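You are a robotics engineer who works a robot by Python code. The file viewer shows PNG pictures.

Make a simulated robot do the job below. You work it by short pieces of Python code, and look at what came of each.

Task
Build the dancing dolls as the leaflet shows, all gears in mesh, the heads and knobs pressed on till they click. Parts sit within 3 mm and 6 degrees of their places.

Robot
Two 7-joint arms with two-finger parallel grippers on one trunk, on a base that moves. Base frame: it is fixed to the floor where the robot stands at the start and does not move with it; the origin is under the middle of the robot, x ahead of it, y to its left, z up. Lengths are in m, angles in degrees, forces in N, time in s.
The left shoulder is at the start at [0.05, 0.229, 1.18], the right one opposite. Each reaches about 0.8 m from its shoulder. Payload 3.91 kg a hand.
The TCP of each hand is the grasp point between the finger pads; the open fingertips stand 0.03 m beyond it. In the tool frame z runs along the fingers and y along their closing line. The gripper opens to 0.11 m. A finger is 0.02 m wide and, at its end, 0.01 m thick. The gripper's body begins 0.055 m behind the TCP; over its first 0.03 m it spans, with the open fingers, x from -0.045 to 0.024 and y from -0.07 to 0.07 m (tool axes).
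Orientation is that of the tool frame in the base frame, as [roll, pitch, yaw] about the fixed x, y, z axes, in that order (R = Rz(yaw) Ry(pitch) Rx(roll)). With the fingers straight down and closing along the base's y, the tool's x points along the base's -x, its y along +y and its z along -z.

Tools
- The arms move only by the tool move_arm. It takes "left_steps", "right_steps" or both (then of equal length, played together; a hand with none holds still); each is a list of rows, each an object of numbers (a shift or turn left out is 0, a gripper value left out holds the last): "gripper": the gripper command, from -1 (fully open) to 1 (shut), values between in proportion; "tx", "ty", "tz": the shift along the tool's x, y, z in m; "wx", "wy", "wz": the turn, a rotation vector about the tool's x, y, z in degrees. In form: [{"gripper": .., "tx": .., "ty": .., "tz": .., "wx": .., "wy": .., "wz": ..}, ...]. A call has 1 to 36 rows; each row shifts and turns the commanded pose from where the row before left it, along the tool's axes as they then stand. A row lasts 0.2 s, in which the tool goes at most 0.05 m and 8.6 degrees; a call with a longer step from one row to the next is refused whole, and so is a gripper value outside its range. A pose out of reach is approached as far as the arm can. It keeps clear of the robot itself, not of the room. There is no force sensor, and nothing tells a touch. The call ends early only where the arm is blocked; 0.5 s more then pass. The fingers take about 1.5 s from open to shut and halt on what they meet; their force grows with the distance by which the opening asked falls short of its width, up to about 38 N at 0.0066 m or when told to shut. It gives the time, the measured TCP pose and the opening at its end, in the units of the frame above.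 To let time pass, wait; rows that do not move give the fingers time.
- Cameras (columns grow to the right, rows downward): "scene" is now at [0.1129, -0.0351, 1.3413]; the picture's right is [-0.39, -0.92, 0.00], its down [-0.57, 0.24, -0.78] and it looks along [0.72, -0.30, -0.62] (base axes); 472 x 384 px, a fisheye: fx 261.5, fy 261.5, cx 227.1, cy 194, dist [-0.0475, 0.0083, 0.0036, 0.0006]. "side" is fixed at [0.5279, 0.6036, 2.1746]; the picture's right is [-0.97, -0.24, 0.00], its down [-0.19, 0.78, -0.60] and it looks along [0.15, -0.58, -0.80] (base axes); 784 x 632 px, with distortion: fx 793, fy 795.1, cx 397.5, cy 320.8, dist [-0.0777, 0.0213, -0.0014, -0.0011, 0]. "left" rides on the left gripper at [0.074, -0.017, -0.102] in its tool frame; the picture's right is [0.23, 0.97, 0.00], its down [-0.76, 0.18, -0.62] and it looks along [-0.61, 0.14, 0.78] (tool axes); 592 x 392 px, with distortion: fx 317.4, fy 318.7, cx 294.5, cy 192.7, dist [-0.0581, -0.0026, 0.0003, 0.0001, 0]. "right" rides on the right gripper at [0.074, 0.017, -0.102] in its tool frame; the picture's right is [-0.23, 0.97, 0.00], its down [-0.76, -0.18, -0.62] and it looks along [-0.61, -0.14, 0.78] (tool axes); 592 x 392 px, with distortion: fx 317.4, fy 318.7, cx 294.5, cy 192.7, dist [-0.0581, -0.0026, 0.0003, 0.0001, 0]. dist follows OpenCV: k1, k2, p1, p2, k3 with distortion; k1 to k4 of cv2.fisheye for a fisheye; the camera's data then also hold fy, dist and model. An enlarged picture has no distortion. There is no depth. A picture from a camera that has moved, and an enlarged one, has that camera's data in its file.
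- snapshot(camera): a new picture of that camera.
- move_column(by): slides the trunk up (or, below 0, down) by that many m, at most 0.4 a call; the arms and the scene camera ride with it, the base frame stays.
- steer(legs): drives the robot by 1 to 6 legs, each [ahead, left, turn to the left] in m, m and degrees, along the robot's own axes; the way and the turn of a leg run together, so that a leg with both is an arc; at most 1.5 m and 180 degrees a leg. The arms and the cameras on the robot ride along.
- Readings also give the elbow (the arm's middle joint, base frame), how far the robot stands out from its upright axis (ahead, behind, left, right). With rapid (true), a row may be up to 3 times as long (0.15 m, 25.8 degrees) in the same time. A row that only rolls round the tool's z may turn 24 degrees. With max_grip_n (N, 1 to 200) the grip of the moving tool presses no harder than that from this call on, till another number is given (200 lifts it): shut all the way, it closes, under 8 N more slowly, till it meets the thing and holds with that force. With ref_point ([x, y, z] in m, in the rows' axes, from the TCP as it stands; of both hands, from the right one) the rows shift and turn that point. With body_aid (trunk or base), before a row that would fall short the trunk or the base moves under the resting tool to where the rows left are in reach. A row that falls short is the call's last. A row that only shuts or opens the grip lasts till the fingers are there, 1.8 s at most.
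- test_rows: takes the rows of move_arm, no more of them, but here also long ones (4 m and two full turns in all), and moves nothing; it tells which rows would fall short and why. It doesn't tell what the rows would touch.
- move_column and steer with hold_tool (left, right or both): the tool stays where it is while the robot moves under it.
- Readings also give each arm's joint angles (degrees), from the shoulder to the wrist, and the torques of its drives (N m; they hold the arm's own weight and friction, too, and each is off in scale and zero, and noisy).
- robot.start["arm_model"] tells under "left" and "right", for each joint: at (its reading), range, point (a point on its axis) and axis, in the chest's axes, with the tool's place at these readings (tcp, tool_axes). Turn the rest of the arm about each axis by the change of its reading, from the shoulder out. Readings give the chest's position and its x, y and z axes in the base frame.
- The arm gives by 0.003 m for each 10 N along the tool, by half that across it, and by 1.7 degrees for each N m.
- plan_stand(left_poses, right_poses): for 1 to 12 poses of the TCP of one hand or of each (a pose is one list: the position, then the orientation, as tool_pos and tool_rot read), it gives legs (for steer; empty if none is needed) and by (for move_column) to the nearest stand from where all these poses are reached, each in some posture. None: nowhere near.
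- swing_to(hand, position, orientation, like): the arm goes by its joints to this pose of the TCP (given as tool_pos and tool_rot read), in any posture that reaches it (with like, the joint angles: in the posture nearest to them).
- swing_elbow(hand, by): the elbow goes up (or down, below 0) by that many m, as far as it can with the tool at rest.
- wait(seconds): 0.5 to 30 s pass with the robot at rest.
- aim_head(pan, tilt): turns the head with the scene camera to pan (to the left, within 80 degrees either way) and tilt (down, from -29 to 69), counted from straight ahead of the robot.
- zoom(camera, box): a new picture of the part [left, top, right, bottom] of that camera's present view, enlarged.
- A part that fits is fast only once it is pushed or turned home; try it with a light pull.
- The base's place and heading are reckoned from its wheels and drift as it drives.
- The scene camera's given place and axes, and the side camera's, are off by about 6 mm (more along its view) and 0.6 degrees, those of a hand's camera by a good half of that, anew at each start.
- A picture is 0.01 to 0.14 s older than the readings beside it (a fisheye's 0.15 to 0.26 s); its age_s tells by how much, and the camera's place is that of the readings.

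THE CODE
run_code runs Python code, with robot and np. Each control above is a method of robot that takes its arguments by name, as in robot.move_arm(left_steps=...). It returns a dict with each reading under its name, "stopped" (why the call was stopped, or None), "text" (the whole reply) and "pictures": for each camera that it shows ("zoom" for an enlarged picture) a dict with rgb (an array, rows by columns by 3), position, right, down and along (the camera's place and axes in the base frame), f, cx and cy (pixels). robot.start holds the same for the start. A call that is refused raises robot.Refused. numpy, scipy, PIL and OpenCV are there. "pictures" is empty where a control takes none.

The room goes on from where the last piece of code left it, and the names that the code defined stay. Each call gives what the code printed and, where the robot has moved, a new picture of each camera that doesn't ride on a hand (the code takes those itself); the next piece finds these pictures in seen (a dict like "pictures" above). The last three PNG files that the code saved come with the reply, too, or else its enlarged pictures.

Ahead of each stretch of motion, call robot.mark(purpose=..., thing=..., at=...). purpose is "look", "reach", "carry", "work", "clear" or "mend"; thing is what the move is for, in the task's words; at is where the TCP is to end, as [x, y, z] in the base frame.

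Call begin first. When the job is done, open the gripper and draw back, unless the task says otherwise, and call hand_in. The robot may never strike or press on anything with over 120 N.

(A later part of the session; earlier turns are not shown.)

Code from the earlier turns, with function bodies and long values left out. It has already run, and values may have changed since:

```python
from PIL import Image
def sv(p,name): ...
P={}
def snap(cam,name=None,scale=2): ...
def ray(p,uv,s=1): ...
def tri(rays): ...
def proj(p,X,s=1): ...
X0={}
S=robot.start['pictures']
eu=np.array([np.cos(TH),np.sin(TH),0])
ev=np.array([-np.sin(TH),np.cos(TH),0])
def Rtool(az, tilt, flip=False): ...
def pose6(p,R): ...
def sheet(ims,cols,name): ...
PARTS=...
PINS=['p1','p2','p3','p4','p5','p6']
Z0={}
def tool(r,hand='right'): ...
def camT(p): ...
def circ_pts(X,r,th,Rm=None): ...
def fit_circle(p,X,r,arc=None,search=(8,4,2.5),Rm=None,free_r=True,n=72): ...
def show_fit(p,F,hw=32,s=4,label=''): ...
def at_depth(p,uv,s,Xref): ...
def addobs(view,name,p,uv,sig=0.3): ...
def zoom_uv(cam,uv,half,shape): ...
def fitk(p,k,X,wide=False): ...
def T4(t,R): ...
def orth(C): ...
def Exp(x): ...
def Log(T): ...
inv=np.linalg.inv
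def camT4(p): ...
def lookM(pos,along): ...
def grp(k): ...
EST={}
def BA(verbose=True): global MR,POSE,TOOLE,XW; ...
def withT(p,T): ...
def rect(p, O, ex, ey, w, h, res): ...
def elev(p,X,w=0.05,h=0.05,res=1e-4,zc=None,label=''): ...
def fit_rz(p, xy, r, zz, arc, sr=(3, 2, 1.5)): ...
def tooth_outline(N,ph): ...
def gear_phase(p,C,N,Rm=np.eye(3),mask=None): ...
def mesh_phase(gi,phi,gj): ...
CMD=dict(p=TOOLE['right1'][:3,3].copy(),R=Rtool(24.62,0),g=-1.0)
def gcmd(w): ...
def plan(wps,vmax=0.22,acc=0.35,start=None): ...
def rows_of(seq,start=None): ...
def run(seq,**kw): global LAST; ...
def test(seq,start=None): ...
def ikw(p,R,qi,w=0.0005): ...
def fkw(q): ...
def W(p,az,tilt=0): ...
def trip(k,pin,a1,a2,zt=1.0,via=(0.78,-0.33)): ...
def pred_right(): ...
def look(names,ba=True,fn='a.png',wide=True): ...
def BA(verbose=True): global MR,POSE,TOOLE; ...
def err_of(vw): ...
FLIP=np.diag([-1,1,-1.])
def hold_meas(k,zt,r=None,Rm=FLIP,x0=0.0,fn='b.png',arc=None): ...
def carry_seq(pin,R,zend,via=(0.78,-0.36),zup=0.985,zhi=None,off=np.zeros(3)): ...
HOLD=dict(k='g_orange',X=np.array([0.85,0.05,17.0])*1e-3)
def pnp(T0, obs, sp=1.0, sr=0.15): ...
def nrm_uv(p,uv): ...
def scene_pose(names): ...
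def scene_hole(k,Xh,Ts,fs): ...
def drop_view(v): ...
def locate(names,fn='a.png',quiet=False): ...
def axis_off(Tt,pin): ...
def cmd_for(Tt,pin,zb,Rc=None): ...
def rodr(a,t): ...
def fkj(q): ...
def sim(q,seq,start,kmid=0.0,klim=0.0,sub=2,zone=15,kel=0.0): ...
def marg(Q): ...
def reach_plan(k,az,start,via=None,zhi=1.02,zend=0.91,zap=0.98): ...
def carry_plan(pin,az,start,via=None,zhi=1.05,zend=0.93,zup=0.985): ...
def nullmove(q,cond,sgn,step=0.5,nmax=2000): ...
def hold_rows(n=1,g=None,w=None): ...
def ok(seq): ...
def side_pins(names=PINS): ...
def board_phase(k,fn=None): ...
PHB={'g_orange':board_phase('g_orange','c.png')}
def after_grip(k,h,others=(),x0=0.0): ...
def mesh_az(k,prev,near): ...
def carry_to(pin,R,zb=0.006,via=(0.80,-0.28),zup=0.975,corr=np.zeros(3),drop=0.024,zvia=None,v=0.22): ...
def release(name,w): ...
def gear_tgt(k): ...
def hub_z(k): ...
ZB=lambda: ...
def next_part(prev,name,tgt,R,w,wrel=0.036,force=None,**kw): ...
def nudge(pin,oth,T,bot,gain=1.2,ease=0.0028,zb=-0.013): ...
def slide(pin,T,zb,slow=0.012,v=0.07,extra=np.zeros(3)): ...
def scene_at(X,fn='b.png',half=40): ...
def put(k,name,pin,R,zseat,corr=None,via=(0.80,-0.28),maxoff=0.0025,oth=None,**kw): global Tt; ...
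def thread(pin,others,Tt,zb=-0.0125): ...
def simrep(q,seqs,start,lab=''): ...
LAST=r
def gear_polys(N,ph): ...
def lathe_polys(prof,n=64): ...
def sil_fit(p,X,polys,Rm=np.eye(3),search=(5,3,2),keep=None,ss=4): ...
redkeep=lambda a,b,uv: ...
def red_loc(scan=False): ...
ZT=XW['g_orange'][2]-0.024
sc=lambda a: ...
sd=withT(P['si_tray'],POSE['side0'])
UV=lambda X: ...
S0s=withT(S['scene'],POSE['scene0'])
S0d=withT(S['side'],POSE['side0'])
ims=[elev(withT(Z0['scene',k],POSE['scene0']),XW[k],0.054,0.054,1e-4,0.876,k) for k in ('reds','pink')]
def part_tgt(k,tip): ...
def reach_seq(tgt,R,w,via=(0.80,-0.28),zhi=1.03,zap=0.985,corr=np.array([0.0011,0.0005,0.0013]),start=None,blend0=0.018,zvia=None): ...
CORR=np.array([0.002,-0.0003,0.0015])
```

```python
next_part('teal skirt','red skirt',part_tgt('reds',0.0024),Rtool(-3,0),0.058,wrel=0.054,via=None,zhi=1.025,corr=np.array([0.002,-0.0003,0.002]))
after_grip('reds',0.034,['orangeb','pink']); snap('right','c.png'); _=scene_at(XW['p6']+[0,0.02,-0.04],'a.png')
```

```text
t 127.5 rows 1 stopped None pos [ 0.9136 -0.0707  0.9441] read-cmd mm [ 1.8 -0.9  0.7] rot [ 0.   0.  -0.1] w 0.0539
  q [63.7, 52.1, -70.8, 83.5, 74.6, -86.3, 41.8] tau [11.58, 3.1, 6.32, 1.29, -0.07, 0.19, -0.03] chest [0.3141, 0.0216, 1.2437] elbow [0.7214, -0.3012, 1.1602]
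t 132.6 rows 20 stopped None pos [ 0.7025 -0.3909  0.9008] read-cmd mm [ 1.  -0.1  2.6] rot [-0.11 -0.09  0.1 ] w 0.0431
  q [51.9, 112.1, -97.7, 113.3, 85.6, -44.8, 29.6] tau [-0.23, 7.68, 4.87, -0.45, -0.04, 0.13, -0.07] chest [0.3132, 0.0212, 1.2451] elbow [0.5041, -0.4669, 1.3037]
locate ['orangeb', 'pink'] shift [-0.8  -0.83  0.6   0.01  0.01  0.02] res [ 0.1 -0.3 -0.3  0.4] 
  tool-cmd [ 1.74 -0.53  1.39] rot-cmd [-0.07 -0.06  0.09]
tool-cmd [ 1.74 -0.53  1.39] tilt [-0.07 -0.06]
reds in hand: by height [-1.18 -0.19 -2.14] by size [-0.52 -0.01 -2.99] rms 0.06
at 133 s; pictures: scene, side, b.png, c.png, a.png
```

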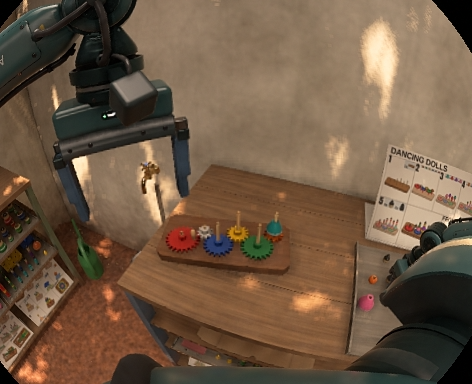

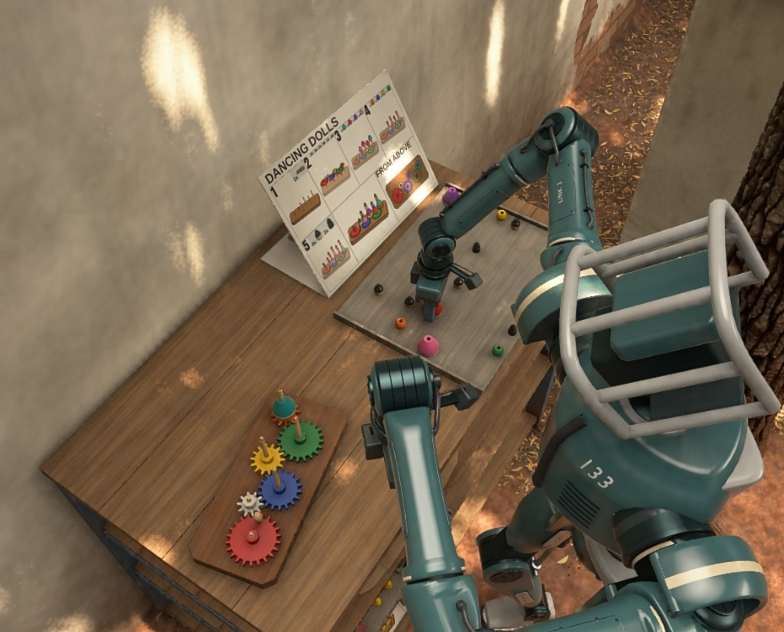

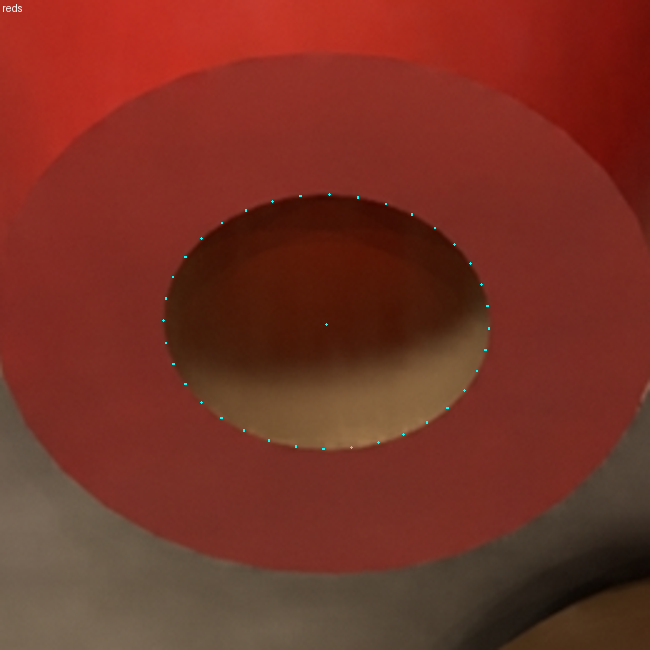

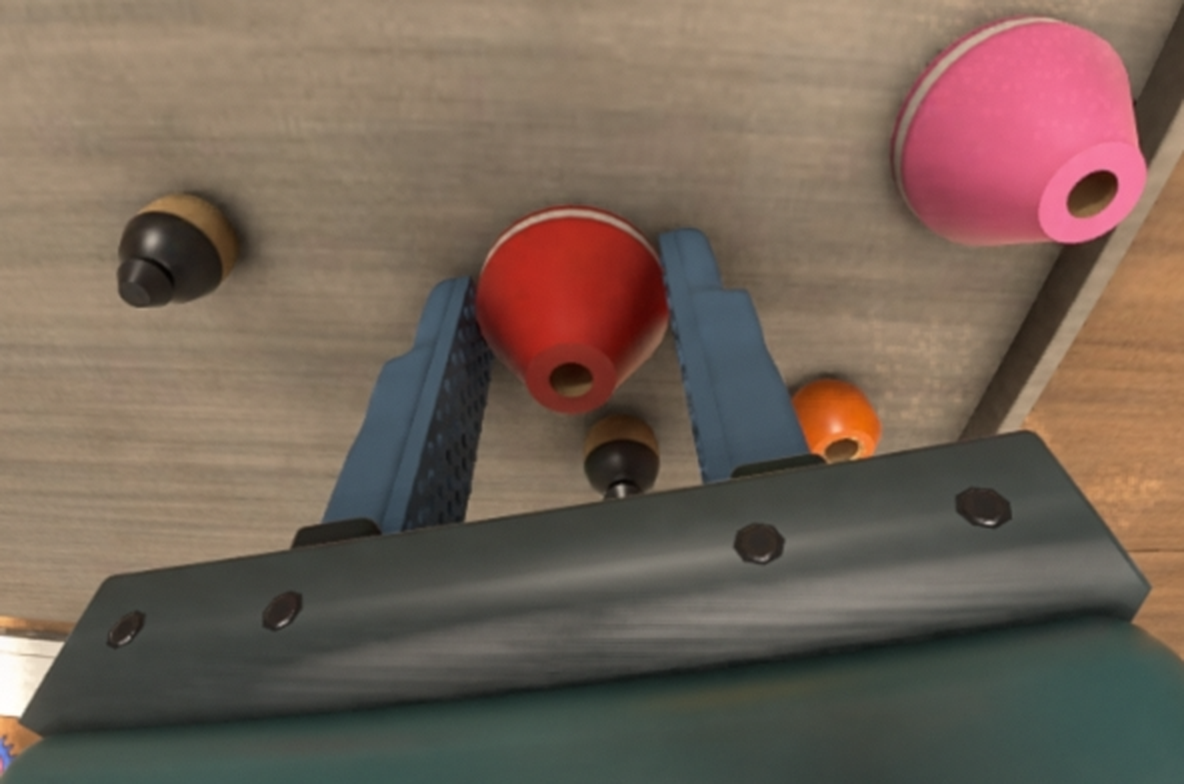

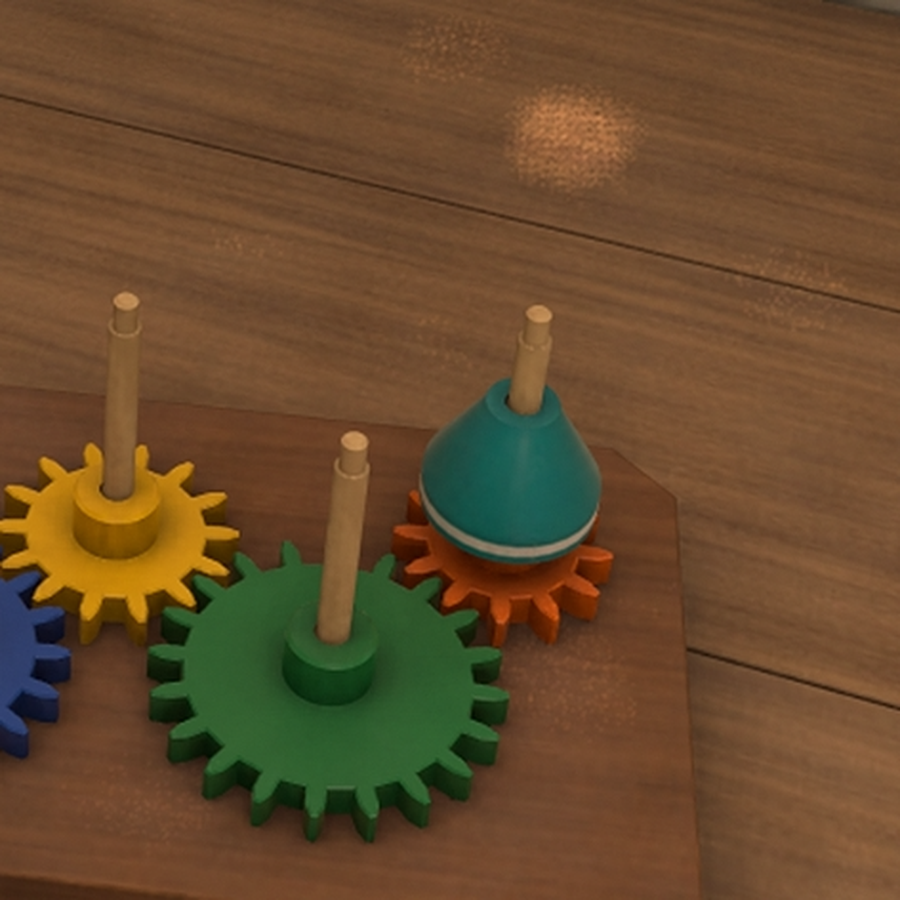

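```python
def hold_circle(X,r,half=60,arc=None,search=(12,6,3),Rm=FLIP,fn=None):
    full=snap('right'); p=withT(zoom_uv('right',proj(withT(full,MR),X)[0],half,full['rgb'].shape),MR)
    F=fit_circle(p,X,r,search=search,Rm=Rm,arc=arc,n=120); F=fit_circle(p,F['X'],F['r'],search=(3,2),Rm=Rm,arc=arc,n=120)
    o,d=ray(p,F['uv']); Xr=o+d*np.linalg.norm(F['X']-o)*r/F['r']
    if fn: show_fit(p,F,int(1.3*r*p['f']/np.linalg.norm(X-o)),2).save(fn)
    print('circle r',r,'->',np.round(Xr*1e3,2),'rms',round(F['rms'],2)); return Xr
Xa=hold_circle(HOLD['X'],0.009,fn='a.png')
Tt=locate(['pink'],fn=None); print(Tt[2,3]-XW['reds'][2], pred_right()[1][2,3]-XW['reds'][2])
```

```text
circle r 0.009 -> [-0.5  -0.01 -2.98] rms 0.12
locate ['pink'] shift [-0.68 -1.    0.35  0.01 -0.    0.01] res [-0.3  0.2] 
  tool-cmd [ 1.61 -0.7   1.63] rot-cmd [-0.07 -0.07  0.09]
-0.0018929561678824314 -0.001541598795592014
at 133 s; pictures: a.png
```

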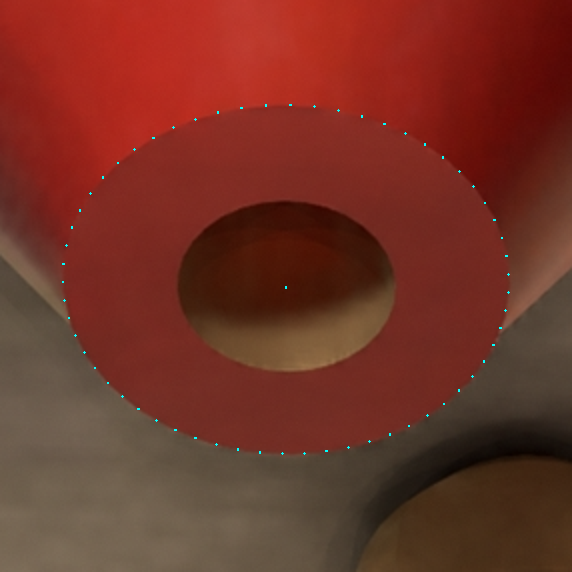

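```python
HOLD['X']=Xa
put('reds','red skirt','p5',Rtool(2,0),-0.0632,via=None,zup=1.0,oth=['p1','p2','p3','p4','p6'])
```

```text
t 136.5 rows 19 stopped None pos [ 0.8679 -0.0247  1.0119] read-cmd mm [ 1.3 -0.8  1.7] rot [ 0.  -0.1 -0.2] w 0.0427
  q [66.3, 50.0, -65.1, 95.6, 75.5, -97.5, 64.1] tau [11.87, 2.29, 6.8, 1.04, -0.06, 0.22, -0.04] chest [0.3132, 0.0211, 1.2454] elbow [0.7286, -0.2887, 1.1674]
locate ['p2', 'p3', 'p4'] shift [-0.81  0.92 -0.29 -0.01 -0.02  0.01] res [-0.1  0.1 -0.2  0.3  0.7 -0.2] 
  tool-cmd [ 2.36 -0.02  2.62] rot-cmd [ 0.03 -0.11 -0.19]
  top - pin [ 0.4   0.24 41.12] bottom - pin [0.42 0.3  7.12]
reds in hand: by height [-0.53 -0.01 -2.98] by size [-0.61 -0.03 -2.87] rms 0.06
  top - pin [ 0.4   0.24 41.12] bottom - pin [0.42 0.3  7.12]
t 138.0 rows 6 stopped None pos [ 0.8675 -0.0237  0.9918] read-cmd mm [1.3 0.5 1.2] rot [ 0.01 -0.2  -0.2 ] w 0.0427
  q [64.3, 49.9, -65.8, 95.2, 73.9, -95.2, 63.8] tau [11.23, 1.5, 6.54, 0.93, 0.01, 0.19, -0.09] chest [0.3132, 0.0212, 1.2454] elbow [0.7275, -0.2891, 1.1609]
locate ['p3', 'p4'] shift [-0.84 -0.01 -0.05  0.   -0.01  0.01] res [-0.4  0.3  0.5 -0.1] 
  tool-cmd [ 2.12 -0.32  1.18] rot-cmd [ 0.05 -0.19 -0.19]
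  top - pin [-0.28 -0.36 20.07] bottom - pin [ -0.21  -0.29 -13.93]
t 139.7 rows 7 stopped None pos [ 0.8682 -0.0247  0.9438] read-cmd mm [ 1.8 -0.8  2.5] rot [-0.09 -0.2  -0.2 ] w 0.0427
  q [61.0, 49.0, -69.2, 92.5, 71.2, -89.0, 62.9] tau [11.55, 2.2, 6.7, 1.65, 0.06, 0.36, -0.11] chest [0.3132, 0.0211, 1.2446] elbow [0.7216, -0.2872, 1.1458]
  top - pin [ -0.74   0.14 -27.53] bottom - pin [ -0.68   0.16 -61.53]
at 140 s; pictures: scene, side, a.png, c.png, b.png
```

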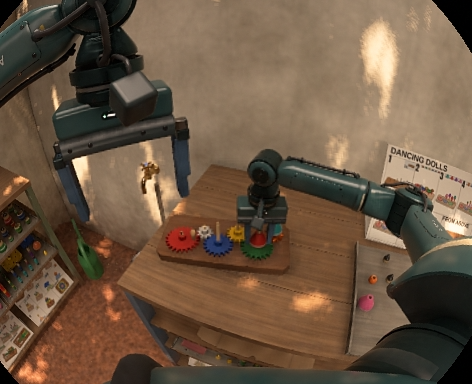

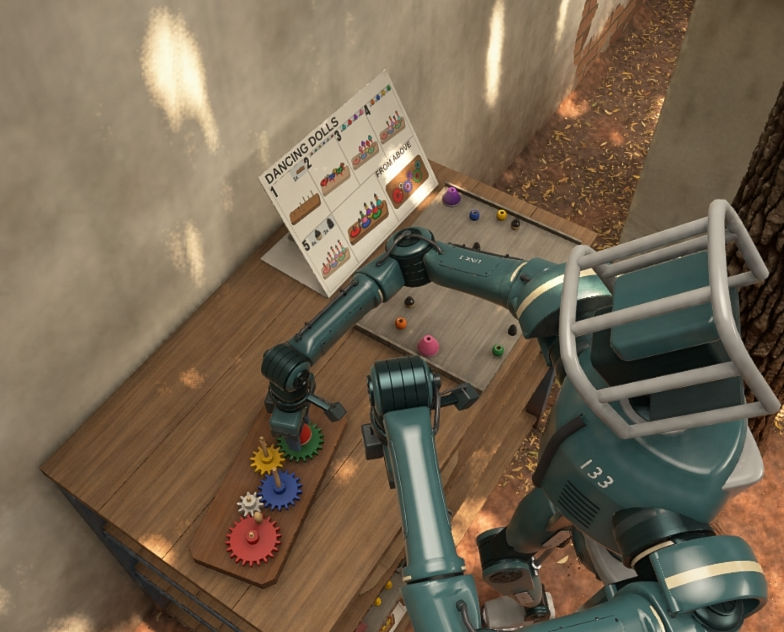

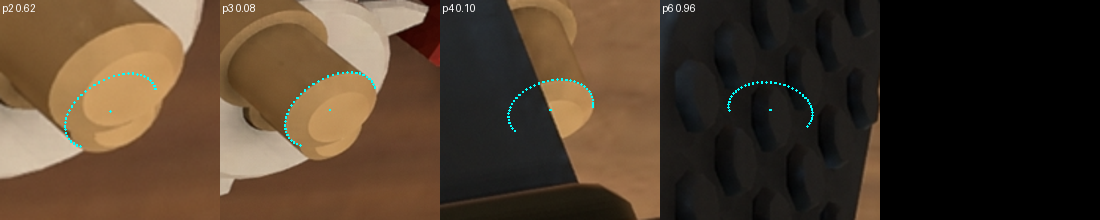

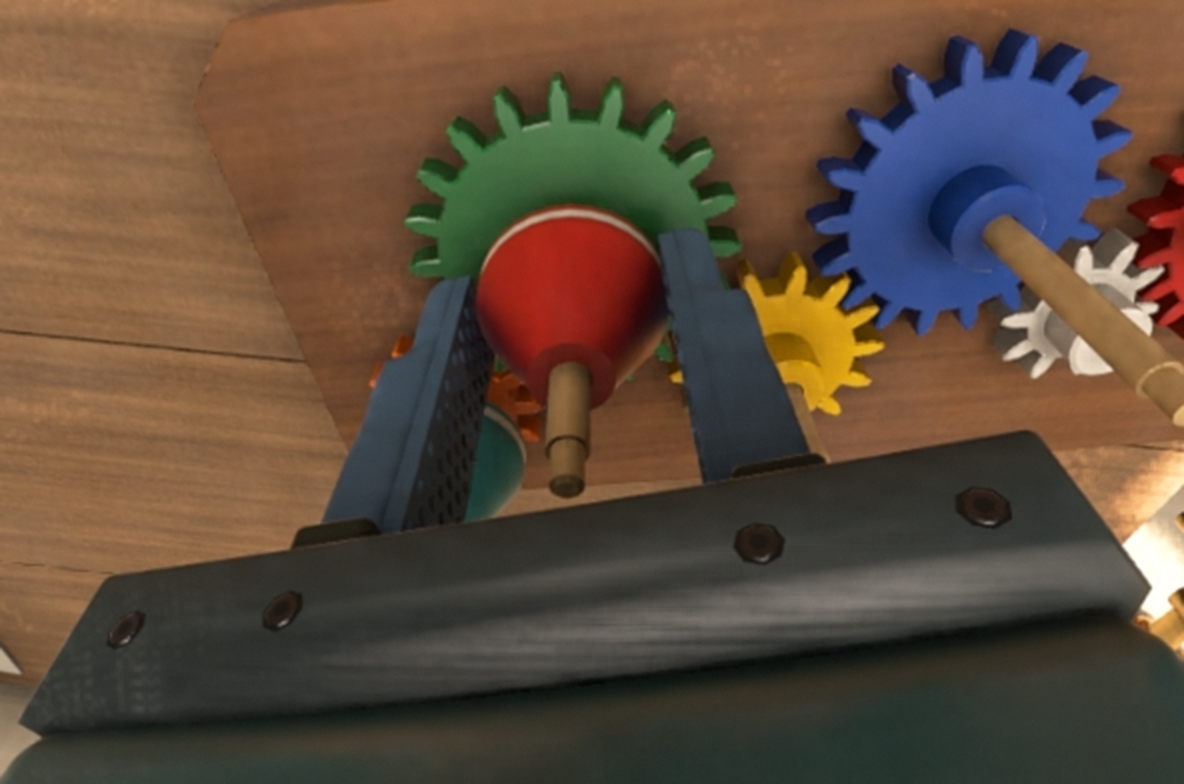

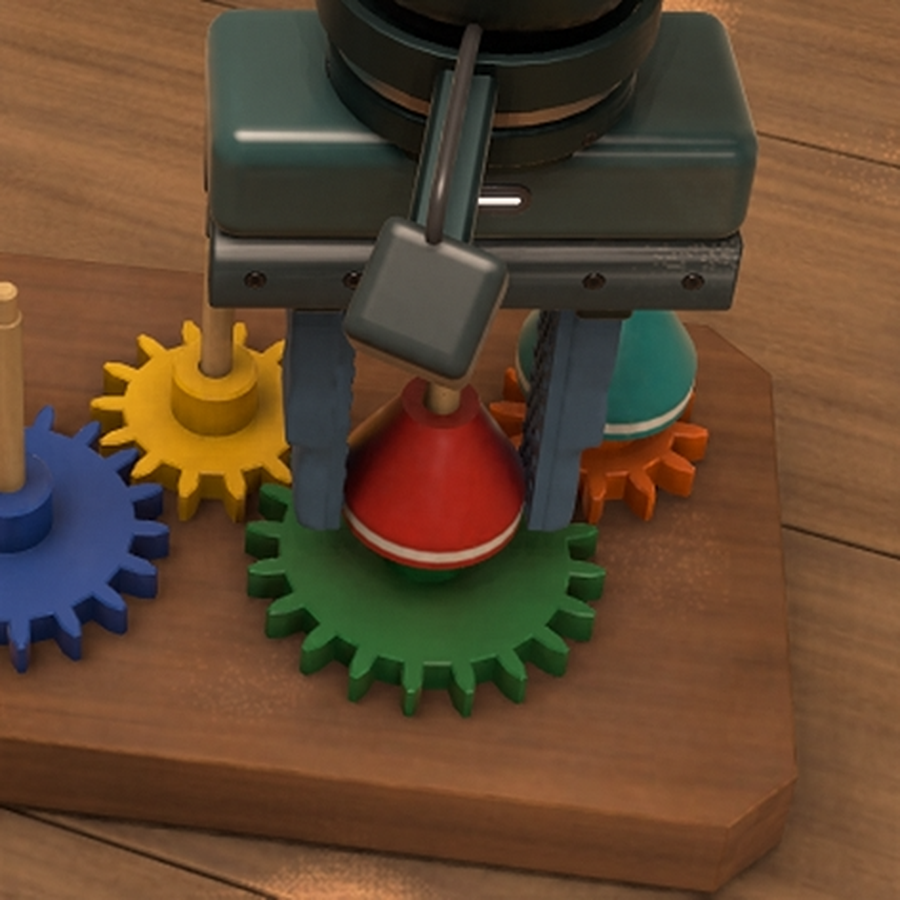

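```python
def tilt_tgt(k,R,tip,xc):
    # TCP so that the part's axis crosses the finger's end at tool x=xc and the finger's lowest corner is tip above the tray
    x=XW.get(k,X0[k]); Rm=R.as_matrix(); low=min((Rm@np.array([s*0.01,0,0.03]))[2] for s in(1,-1)); c=Rm@np.array([xc,0,0.03])
    return np.array([x[0]-c[0],x[1]-c[1],ZT+tip-low])
Rp=Rtool(-84,15); tgt=tilt_tgt('purple',Rp,0.0018,0.003); print(tgt)
st=dict(CMD,g=gcmd(0.053)); seq=reach_seq(tgt+[0,0,0.022],Rp,0.058,via=(0.76,-0.40),zhi=1.025,zap=0.98,zvia=1.0,start=st,corr=np.array([0.0012,-0.0005,0.0016]))
test(seq); Q=sim(LAST['right_joint angles'],seq,CMD,0.003,0.15); print(np.round(Q[::3]).astype(int),Q[-1])
test([dict(CMD,p=np.r_[CMD['p'][:2],1.03])]+seq[8::4]+[seq[-1],dict(seq[-1],p=tgt),dict(seq[-1],p=tgt+[0,0,0.07]),W([0.76,-0.35,1.02],-40,15),W([*XW['p4'][:2],1.04],3,15),W([*XW['p4'][:2],0.945],3,15)])
```

```text
[ 0.7282 -0.7115  0.9011]
26 every row is in reach
[[  61   49  -69   93   72  -90   63]
 [  67   50  -65   96   76  -98   64]
 [  62   66  -62  107   79  -96   67]
 [  54   90  -62  117   82  -84   73]
 [  49  110  -71  117   85  -68   77]
 [  49  119  -81  105   89  -58   77]
 [  51  117  -90   82   99  -53   69]
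 [  59  107 -103   53  113  -53   51]
 [  64  100 -119   44  126  -48   45]] [  64.2698   99.0993 -121.1604   43.6382  127.5266  -46.8966   44.4382]
12 every row is in reach
at 140 s; pictures: scene, side
```

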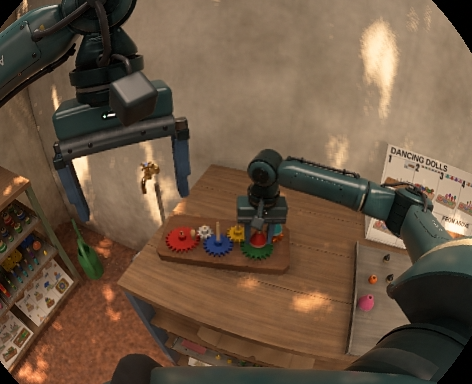

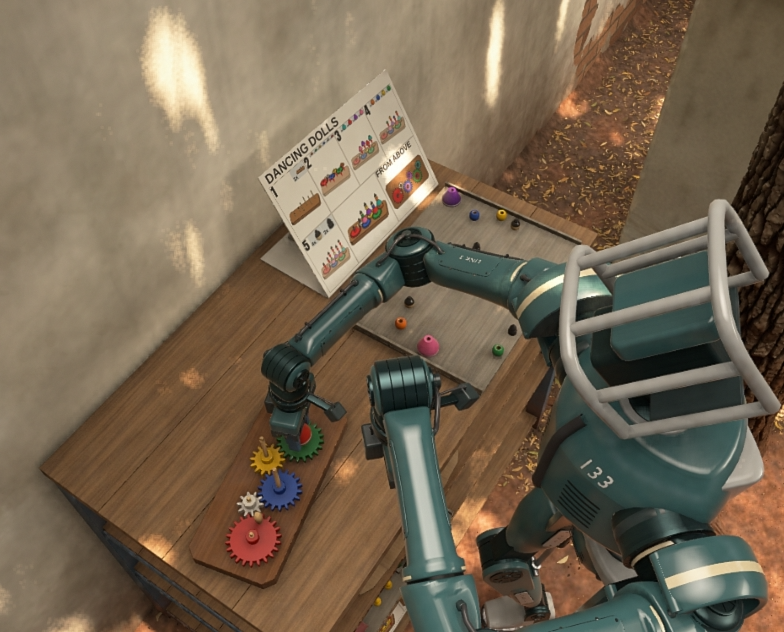

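```python
release('red skirt',0.053)
robot.mark(purpose='reach',thing='purple skirt',at=tgt.tolist())
run(seq); snap('right','c.png'); Tt=locate(['purple','blueb','yellowb'])
_=scene_at(XW['p5']+[0,0.0,-0.04],'b.png')
```

```text
t 140.5 rows 1 stopped None pos [ 0.8681 -0.0246  0.9437] read-cmd mm [ 1.7 -0.7  2.4] rot [ 0.01 -0.2  -0.1 ] w 0.0525
  q [61.0, 49.0, -69.1, 92.5, 71.2, -89.0, 62.9] tau [11.72, 2.53, 6.56, 1.27, -0.02, 0.1, -0.04] chest [0.3132, 0.0212, 1.2447] elbow [0.7216, -0.2872, 1.1458]
t 146.9 rows 26 stopped None pos [ 0.7269 -0.7123  0.9226] read-cmd mm [-0.1 -1.3  1.1] rot [ 0.07  0.3  -0.28] w 0.0574
  q [66.3, 99.3, -121.9, 43.2, 126.2, -47.8, 44.7] tau [-2.04, 6.91, 3.08, -4.5, -0.24, 0.42, -0.02] chest [0.314, 0.0217, 1.2441] elbow [0.5501, -0.4622, 1.2464]
locate ['purple', 'blueb'] shift [-0.2   0.37 -0.01 -0.02 -0.01  0.03] res [-0.1  0.5  0.2 -0.4] 
  tool-cmd [ 0.68 -1.72  0.7 ] rot-cmd [ 0.06  0.14 -0.22]
at 147 s; pictures: scene, side, c.png, a.png, b.png
```

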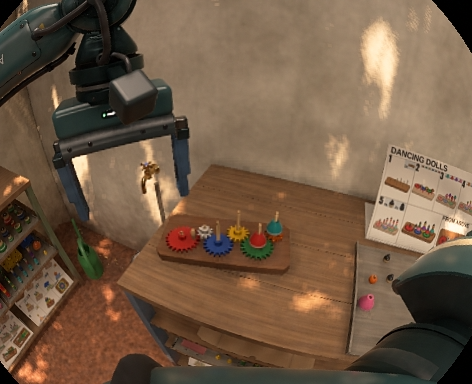

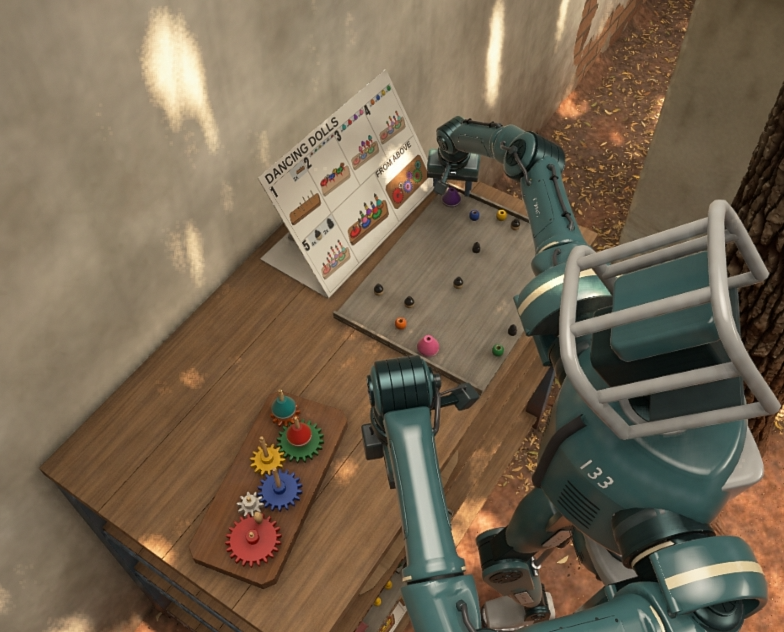

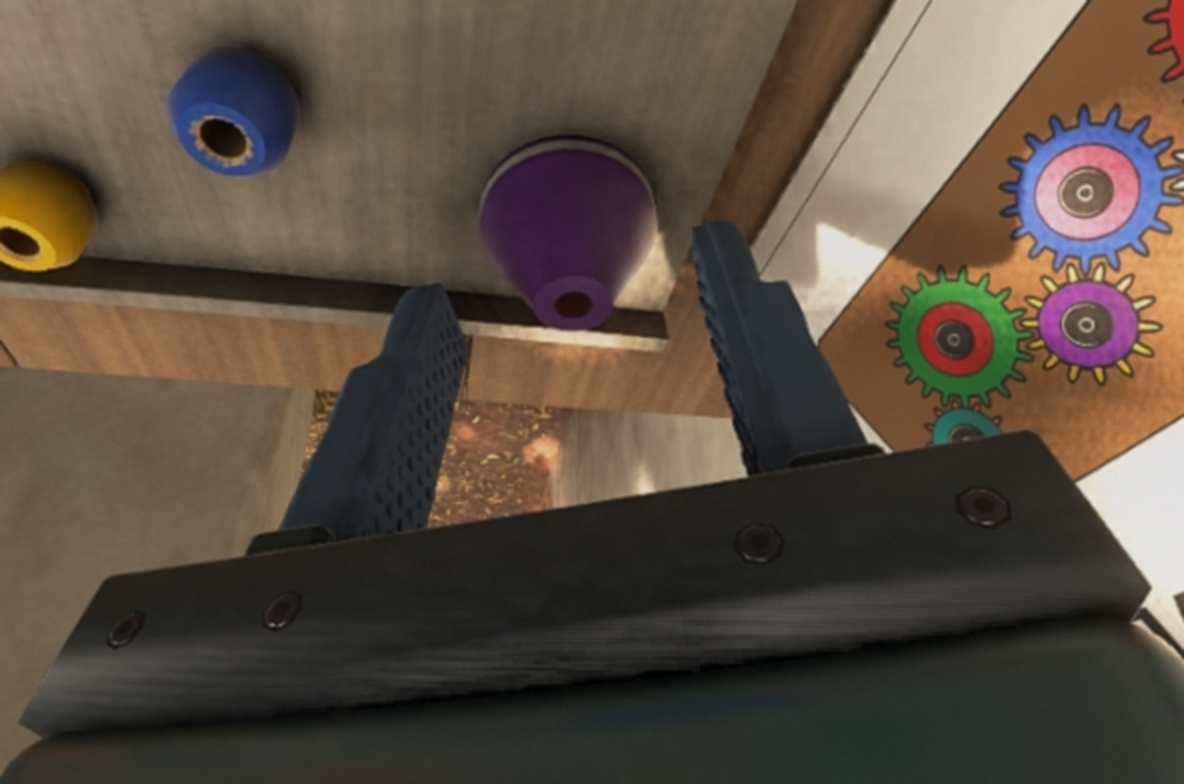

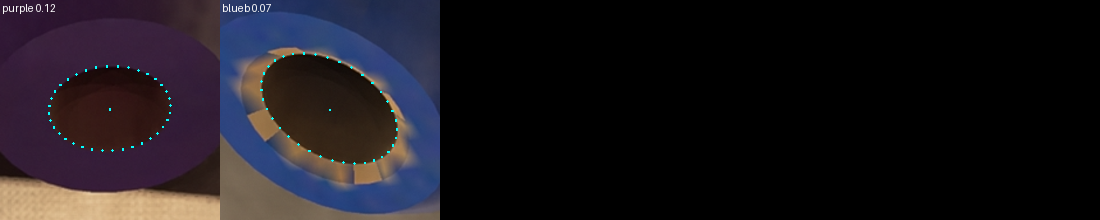

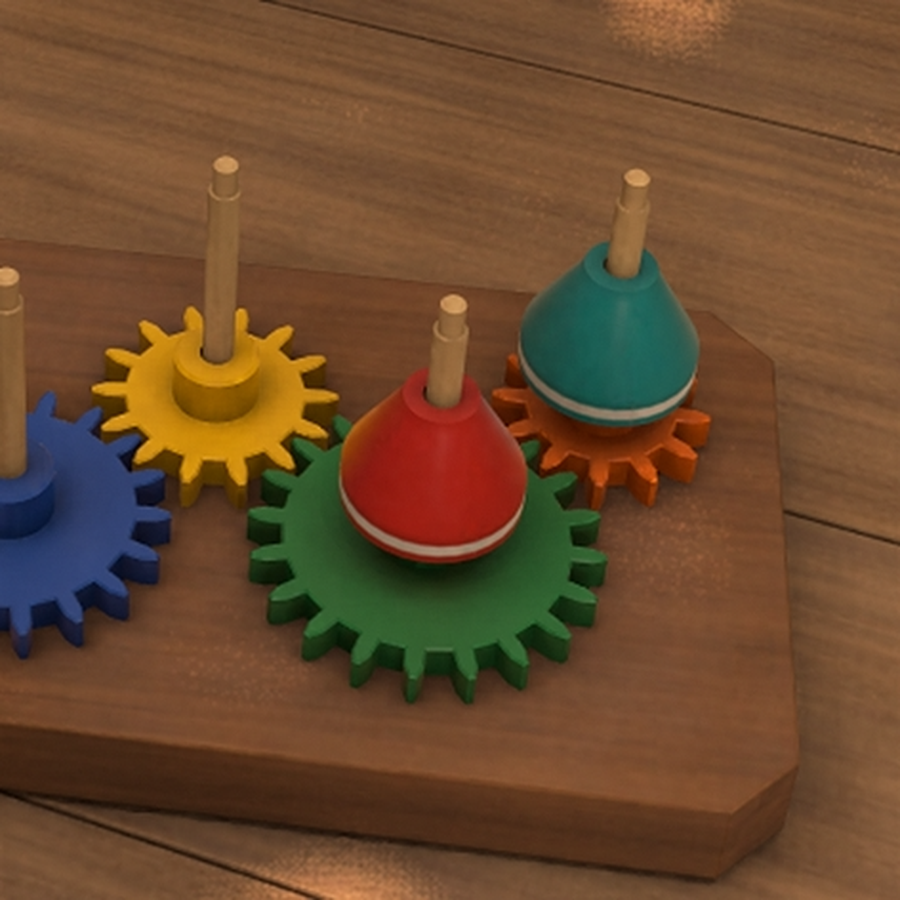

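```python
dp=Tt[:3,3]-CMD['p']
seq=plan([dict(p=tgt-dp,v=0.05,w=0.056)]); run(seq+[dict(seq[-1],g=1.0)])
def inhand(k,X,Rm,fn='b.png'):
    kind=grp(k)
    if kind=='skirt':
        a=hold_circle(X,0.0044,half=50,search=(20,8,4),Rm=Rm); b=hold_circle(a,0.009,search=(6,3),Rm=Rm,fn=fn); return 0.3*a+0.7*b
    if kind=='body':
        a=hold_circle(X,0.008,half=50,search=(20,8,4),Rm=Rm,fn=fn); return a
def grip_meas(k,h,others=(),dz=0.0):
    Tt=locate(list(others),fn=None) if others else pred_right()[1]
    Rm=Tt[:3,:3].T; X=(inv(Tt)@np.r_[XW.get(k,X0[k])+[0,0,dz],1])[:3]; X[1]=0; print('tool-cmd',np.round((Tt[:3,3]-CMD['p'])*1e3,2),'expected',np.round(X*1e3,2))
    HOLD.clear(); HOLD.update(k=k,X=inhand(k,X,Rm),h=h,ax=-Tt[2,:3].copy(),Rm=Rm); print('in hand',np.round(HOLD['X']*1e3,2),HOLD['ax'])
grip_meas('purple',0.034,['blueb']); snap('right','c.png')
```

```text
t 148.7 rows 4 stopped None pos [ 0.7272 -0.7114  0.9023] read-cmd mm [-0.3 -1.6  1.9] rot [-0.02  0.19 -0.05] w 0.0426
  q [67.4, 95.5, -131.2, 40.3, 136.2, -44.7, 41.0] tau [-0.65, 6.84, 2.12, -5.13, -0.13, 0.3, -0.06] chest [0.314, 0.0216, 1.2441] elbow [0.5668, -0.4535, 1.2377]
locate ['blueb'] shift [-1.06  0.13 -0.18  0.    0.   -0.02] res [0.1 0.3] 
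  tool-cmd [ 0.97 -1.96  1.94] rot-cmd [ 0.06  0.16 -0.  ]
tool-cmd [ 0.97 -1.96  1.94] expected [-4.26  0.    1.84]
circle r 0.0044 -> [-4.46 -0.06  2.24] rms 0.1
circle r 0.009 -> [-4.22  0.    1.96] rms 0.13
in hand [-4.3  -0.02  2.04] [0.2575 0.0026 0.9663]
at 149 s; pictures: scene, side, b.png, c.png
```

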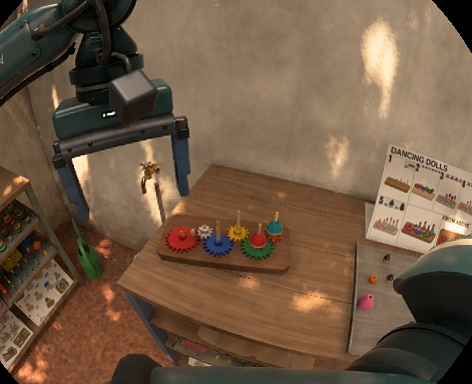

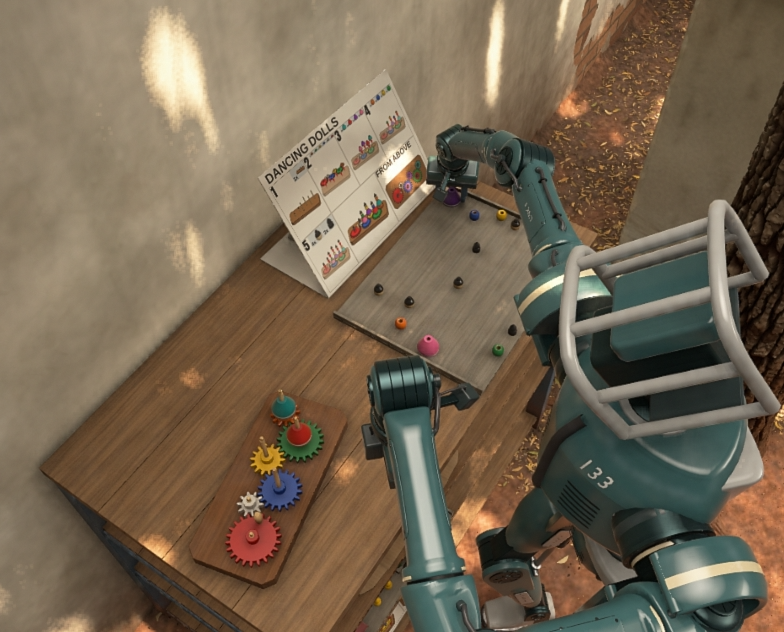

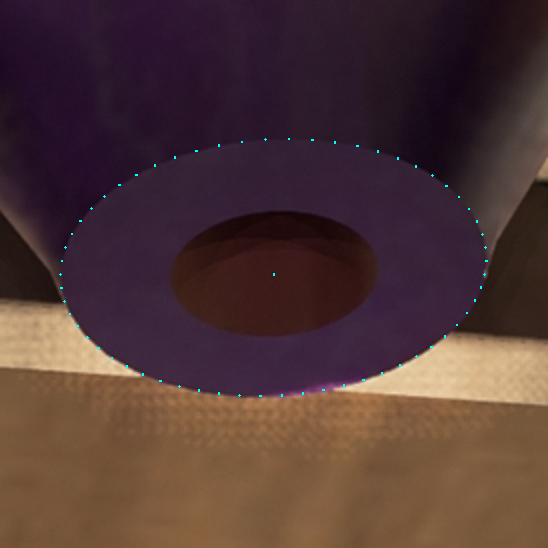

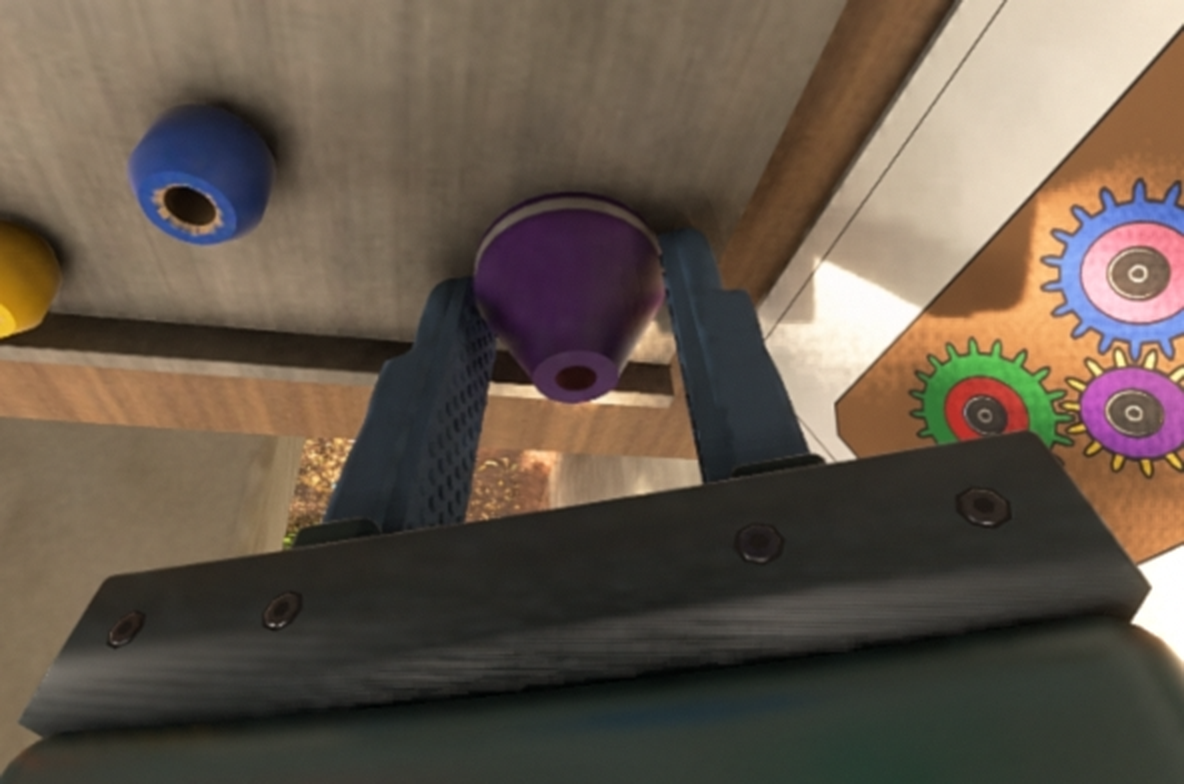

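```python
def put2(k,name,pin,R,zseat,corr=None,via=(0.80,-0.28),maxoff=0.0025,oth=None,**kw):
    global Tt
    seq=carry_to(pin,R,corr=CORR if corr is None else corr,via=via,**kw); assert ok(seq)
    robot.mark(purpose='carry',thing=name,at=[float(a) for a in XW[pin]+[0,0,zseat]-R.apply(HOLD['X']+HOLD['ax']*HOLD['h'])])
    run(seq); oth=oth or [a for a in PINS if a!=pin]
    if LAST['right_gripper_width']<0.01: print('HALT: empty'); snap('right','c.png'); return False
    Tt=locate(oth); top,bot=axis_off(Tt,pin); Xn=inhand(k,HOLD['X'],HOLD['Rm'])
    c=MR[:3,3]; d=(HOLD['X']-c)/np.linalg.norm(HOLD['X']-c); mv=np.linalg.norm(np.cross(Xn-HOLD['X'],d)); print('moved in hand',round(mv*1e3,2))
    if mv>0.0003 or np.linalg.norm(bot[:2])>maxoff: print('HALT at hover'); snap('right','c.png'); return False
    return finish(pin,oth,zseat,bot)
def finish(pin,oth,zseat,bot):
    global Tt
    if np.linalg.norm(bot[:2])>0.0008:
        a=cmd_for(Tt,pin,0.002); b=cmd_for(Tt,pin,-0.003)
        run(plan([dict(p=a,v=0.02,blend=0.001),dict(p=b,v=0.02)])); Tt=locate(oth); top,bot=axis_off(Tt,pin)
    Tt,bot,good=thread(pin,oth,Tt,zb=-0.0122)
    if not good: print('HALT at shoulder'); return False
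    Tt,bot=slide(pin,Tt,zseat); snap('right','c.png'); scene_at(XW[pin]+[0,0,zseat+0.025]); return True
CORR=np.array([0.0022,-0.0003,0.002])
put2('purple','purple skirt','p4',Rtool(3,15),-0.0634,via=(0.77,-0.36),zup=0.97,oth=['p1','p2','p3','p5','p6'])
```

```text
t 154.4 rows 26 stopped None pos [0.9106 0.0271 1.0154] read-cmd mm [3.6 0.1 1.9] rot [-0.09 -0.1  -0.13] w 0.0416
  q [64.5, 41.1, -61.6, 92.7, 57.2, -95.0, 64.6] tau [12.98, 1.46, 6.82, 1.74, -0.21, 0.37, -0.09] chest [0.314, 0.0217, 1.2436] elbow [0.738, -0.2445, 1.1454]
locate ['p2', 'p3', 'p5', 'p6'] shift [ 0.14  0.1   0.27 -0.   -0.01  0.05] res [ 0.   0.1 -0.1  0.1  0.4 -0.2 -0.4 -0.1] 
  tool-cmd [2.75 0.61 1.64] rot-cmd [-0.03 -0.17 -0.13]
  top - pin [ 0.51  0.8  39.65] bottom - pin [0.65 0.88 5.65]
circle r 0.0044 -> [-4.72  0.21  1.51] rms 0.47
circle r 0.009 -> [-4.38  0.27  1.1 ] rms 0.65
moved in hand 0.67
HALT at hover
at 154 s; pictures: scene, side, a.png, b.png, c.png
```

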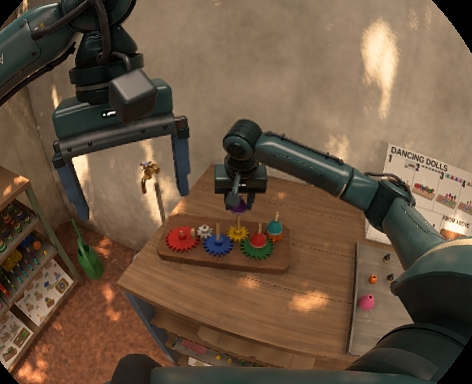

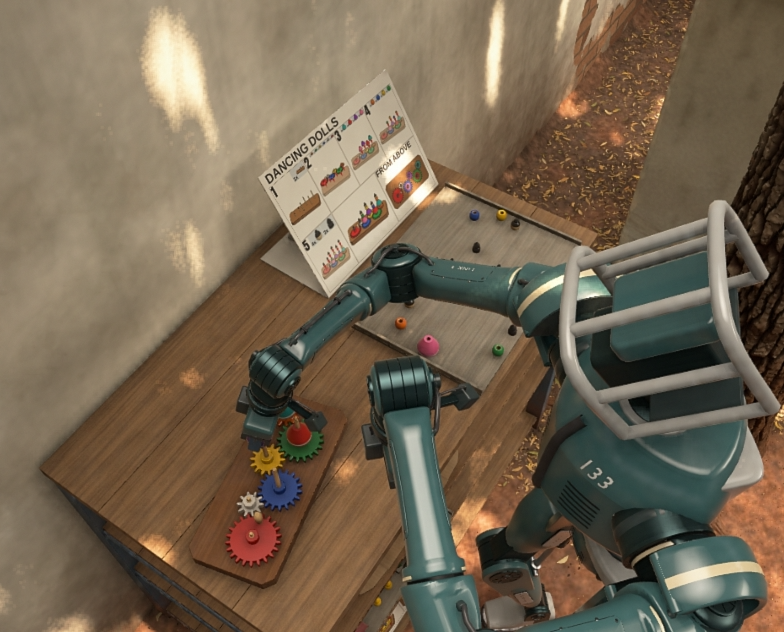

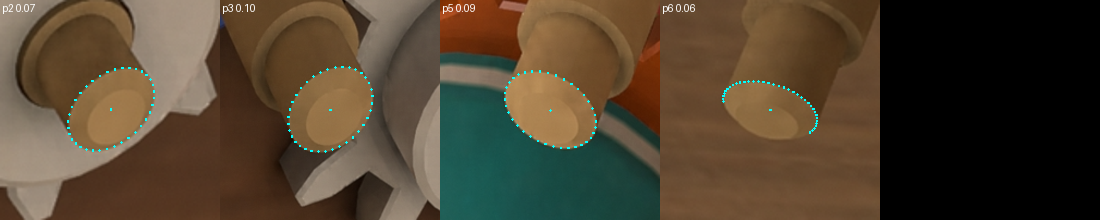

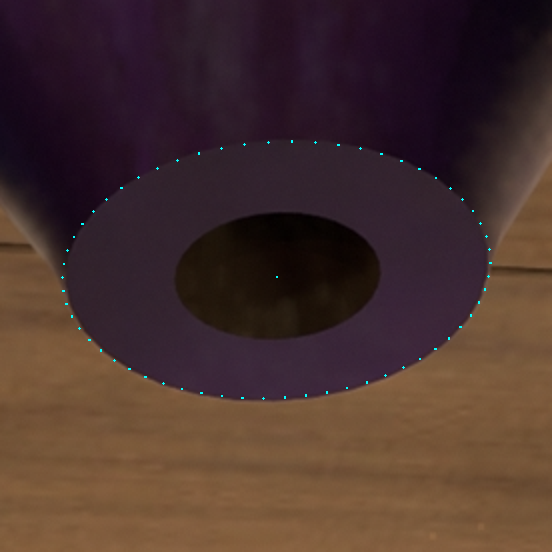

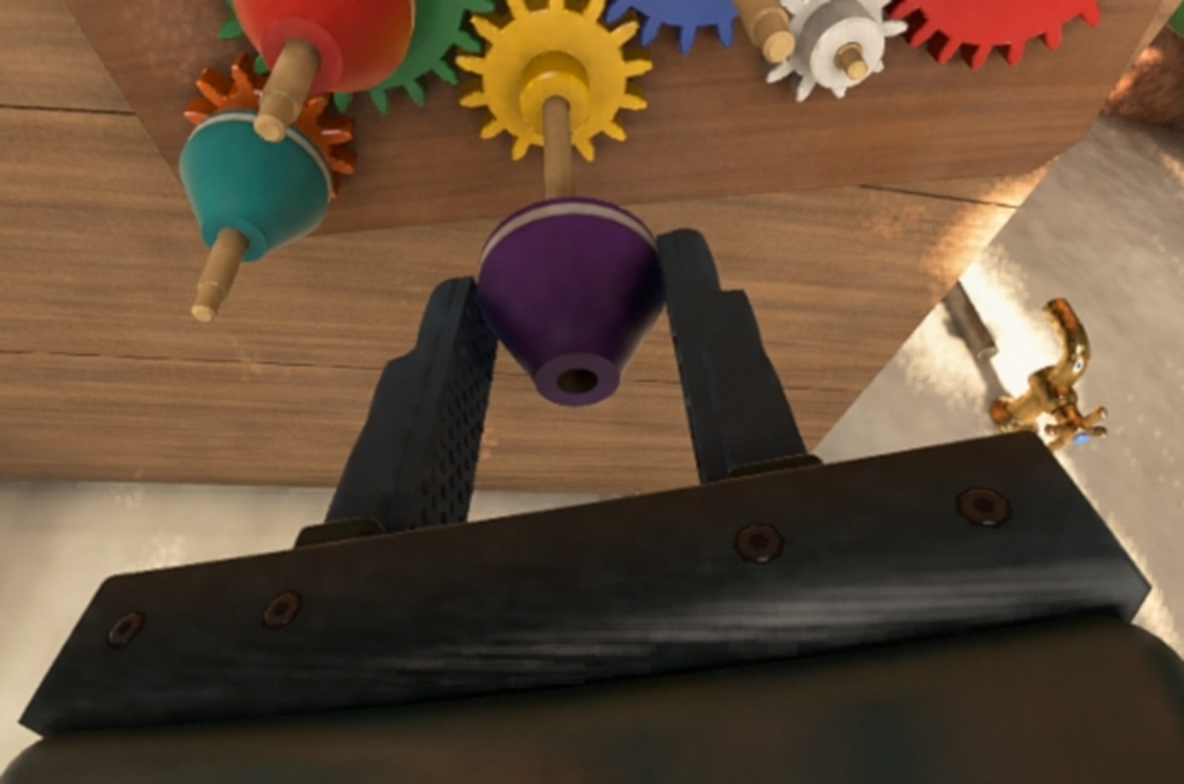

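```python
for k in ('reds','pink','teal'):
    Xk=np.r_[EST['xy_'+k],EST['z_skirt']]*1e-3
    for cam in ('scene','side'):
        p=withT(Z0[cam,k],POSE[cam+'0']); out=[]
        for r_,zz in ((0.022,0.0032),(0.022,0.0068)):
            r1,z1,l,F=fit_rz(p,Xk,r_,ZT+zz,(-75,75),sr=(1.6,1.2,1) if cam=='scene' else (2,1.5,1.2)); out.append((round(r1*1e3,2),round((z1-ZT)*1e3,2),round(float(l)*1e3,2),round(F['rms'],2)))
        print(k,cam,out)
pz=withT(robot.zoom(camera='right',box=[215,85,360,215])['pictures']['zoom'],MR); sv(pz,'a.png')
Image.open('a.png').resize((1184,784),Image.LANCZOS).save('a.png')
_=scene_at(XW['p4']+[0,0,0.01],'b.png',half=30)
```

```text
reds scene [(np.float64(21.74), np.float64(3.08), -0.01, 0.07), (np.float64(21.81), np.float64(6.49), 0.02, 0.05)]
reds side [(np.float64(21.88), np.float64(3.13), -0.01, 0.07), (np.float64(21.84), np.float64(6.44), 0.01, 0.06)]
pink scene [(np.float64(21.9), np.float64(3.21), 0.02, 0.05), (np.float64(21.91), np.float64(6.54), 0.03, 0.07)]
pink side [(np.float64(21.9), np.float64(3.15), -0.01, 0.08), (np.float64(21.92), np.float64(6.56), -0.0, 0.1)]
teal scene [(np.float64(21.73), np.float64(3.03), -0.04, 0.08), (np.float64(21.84), np.float64(6.45), 0.01, 0.05)]
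teal side [(np.float64(21.9), np.float64(3.2), 0.03, 0.09), (np.float64(21.84), np.float64(6.46), 0.03, 0.07)]
at 154 s; pictures: a.png, b.png
```

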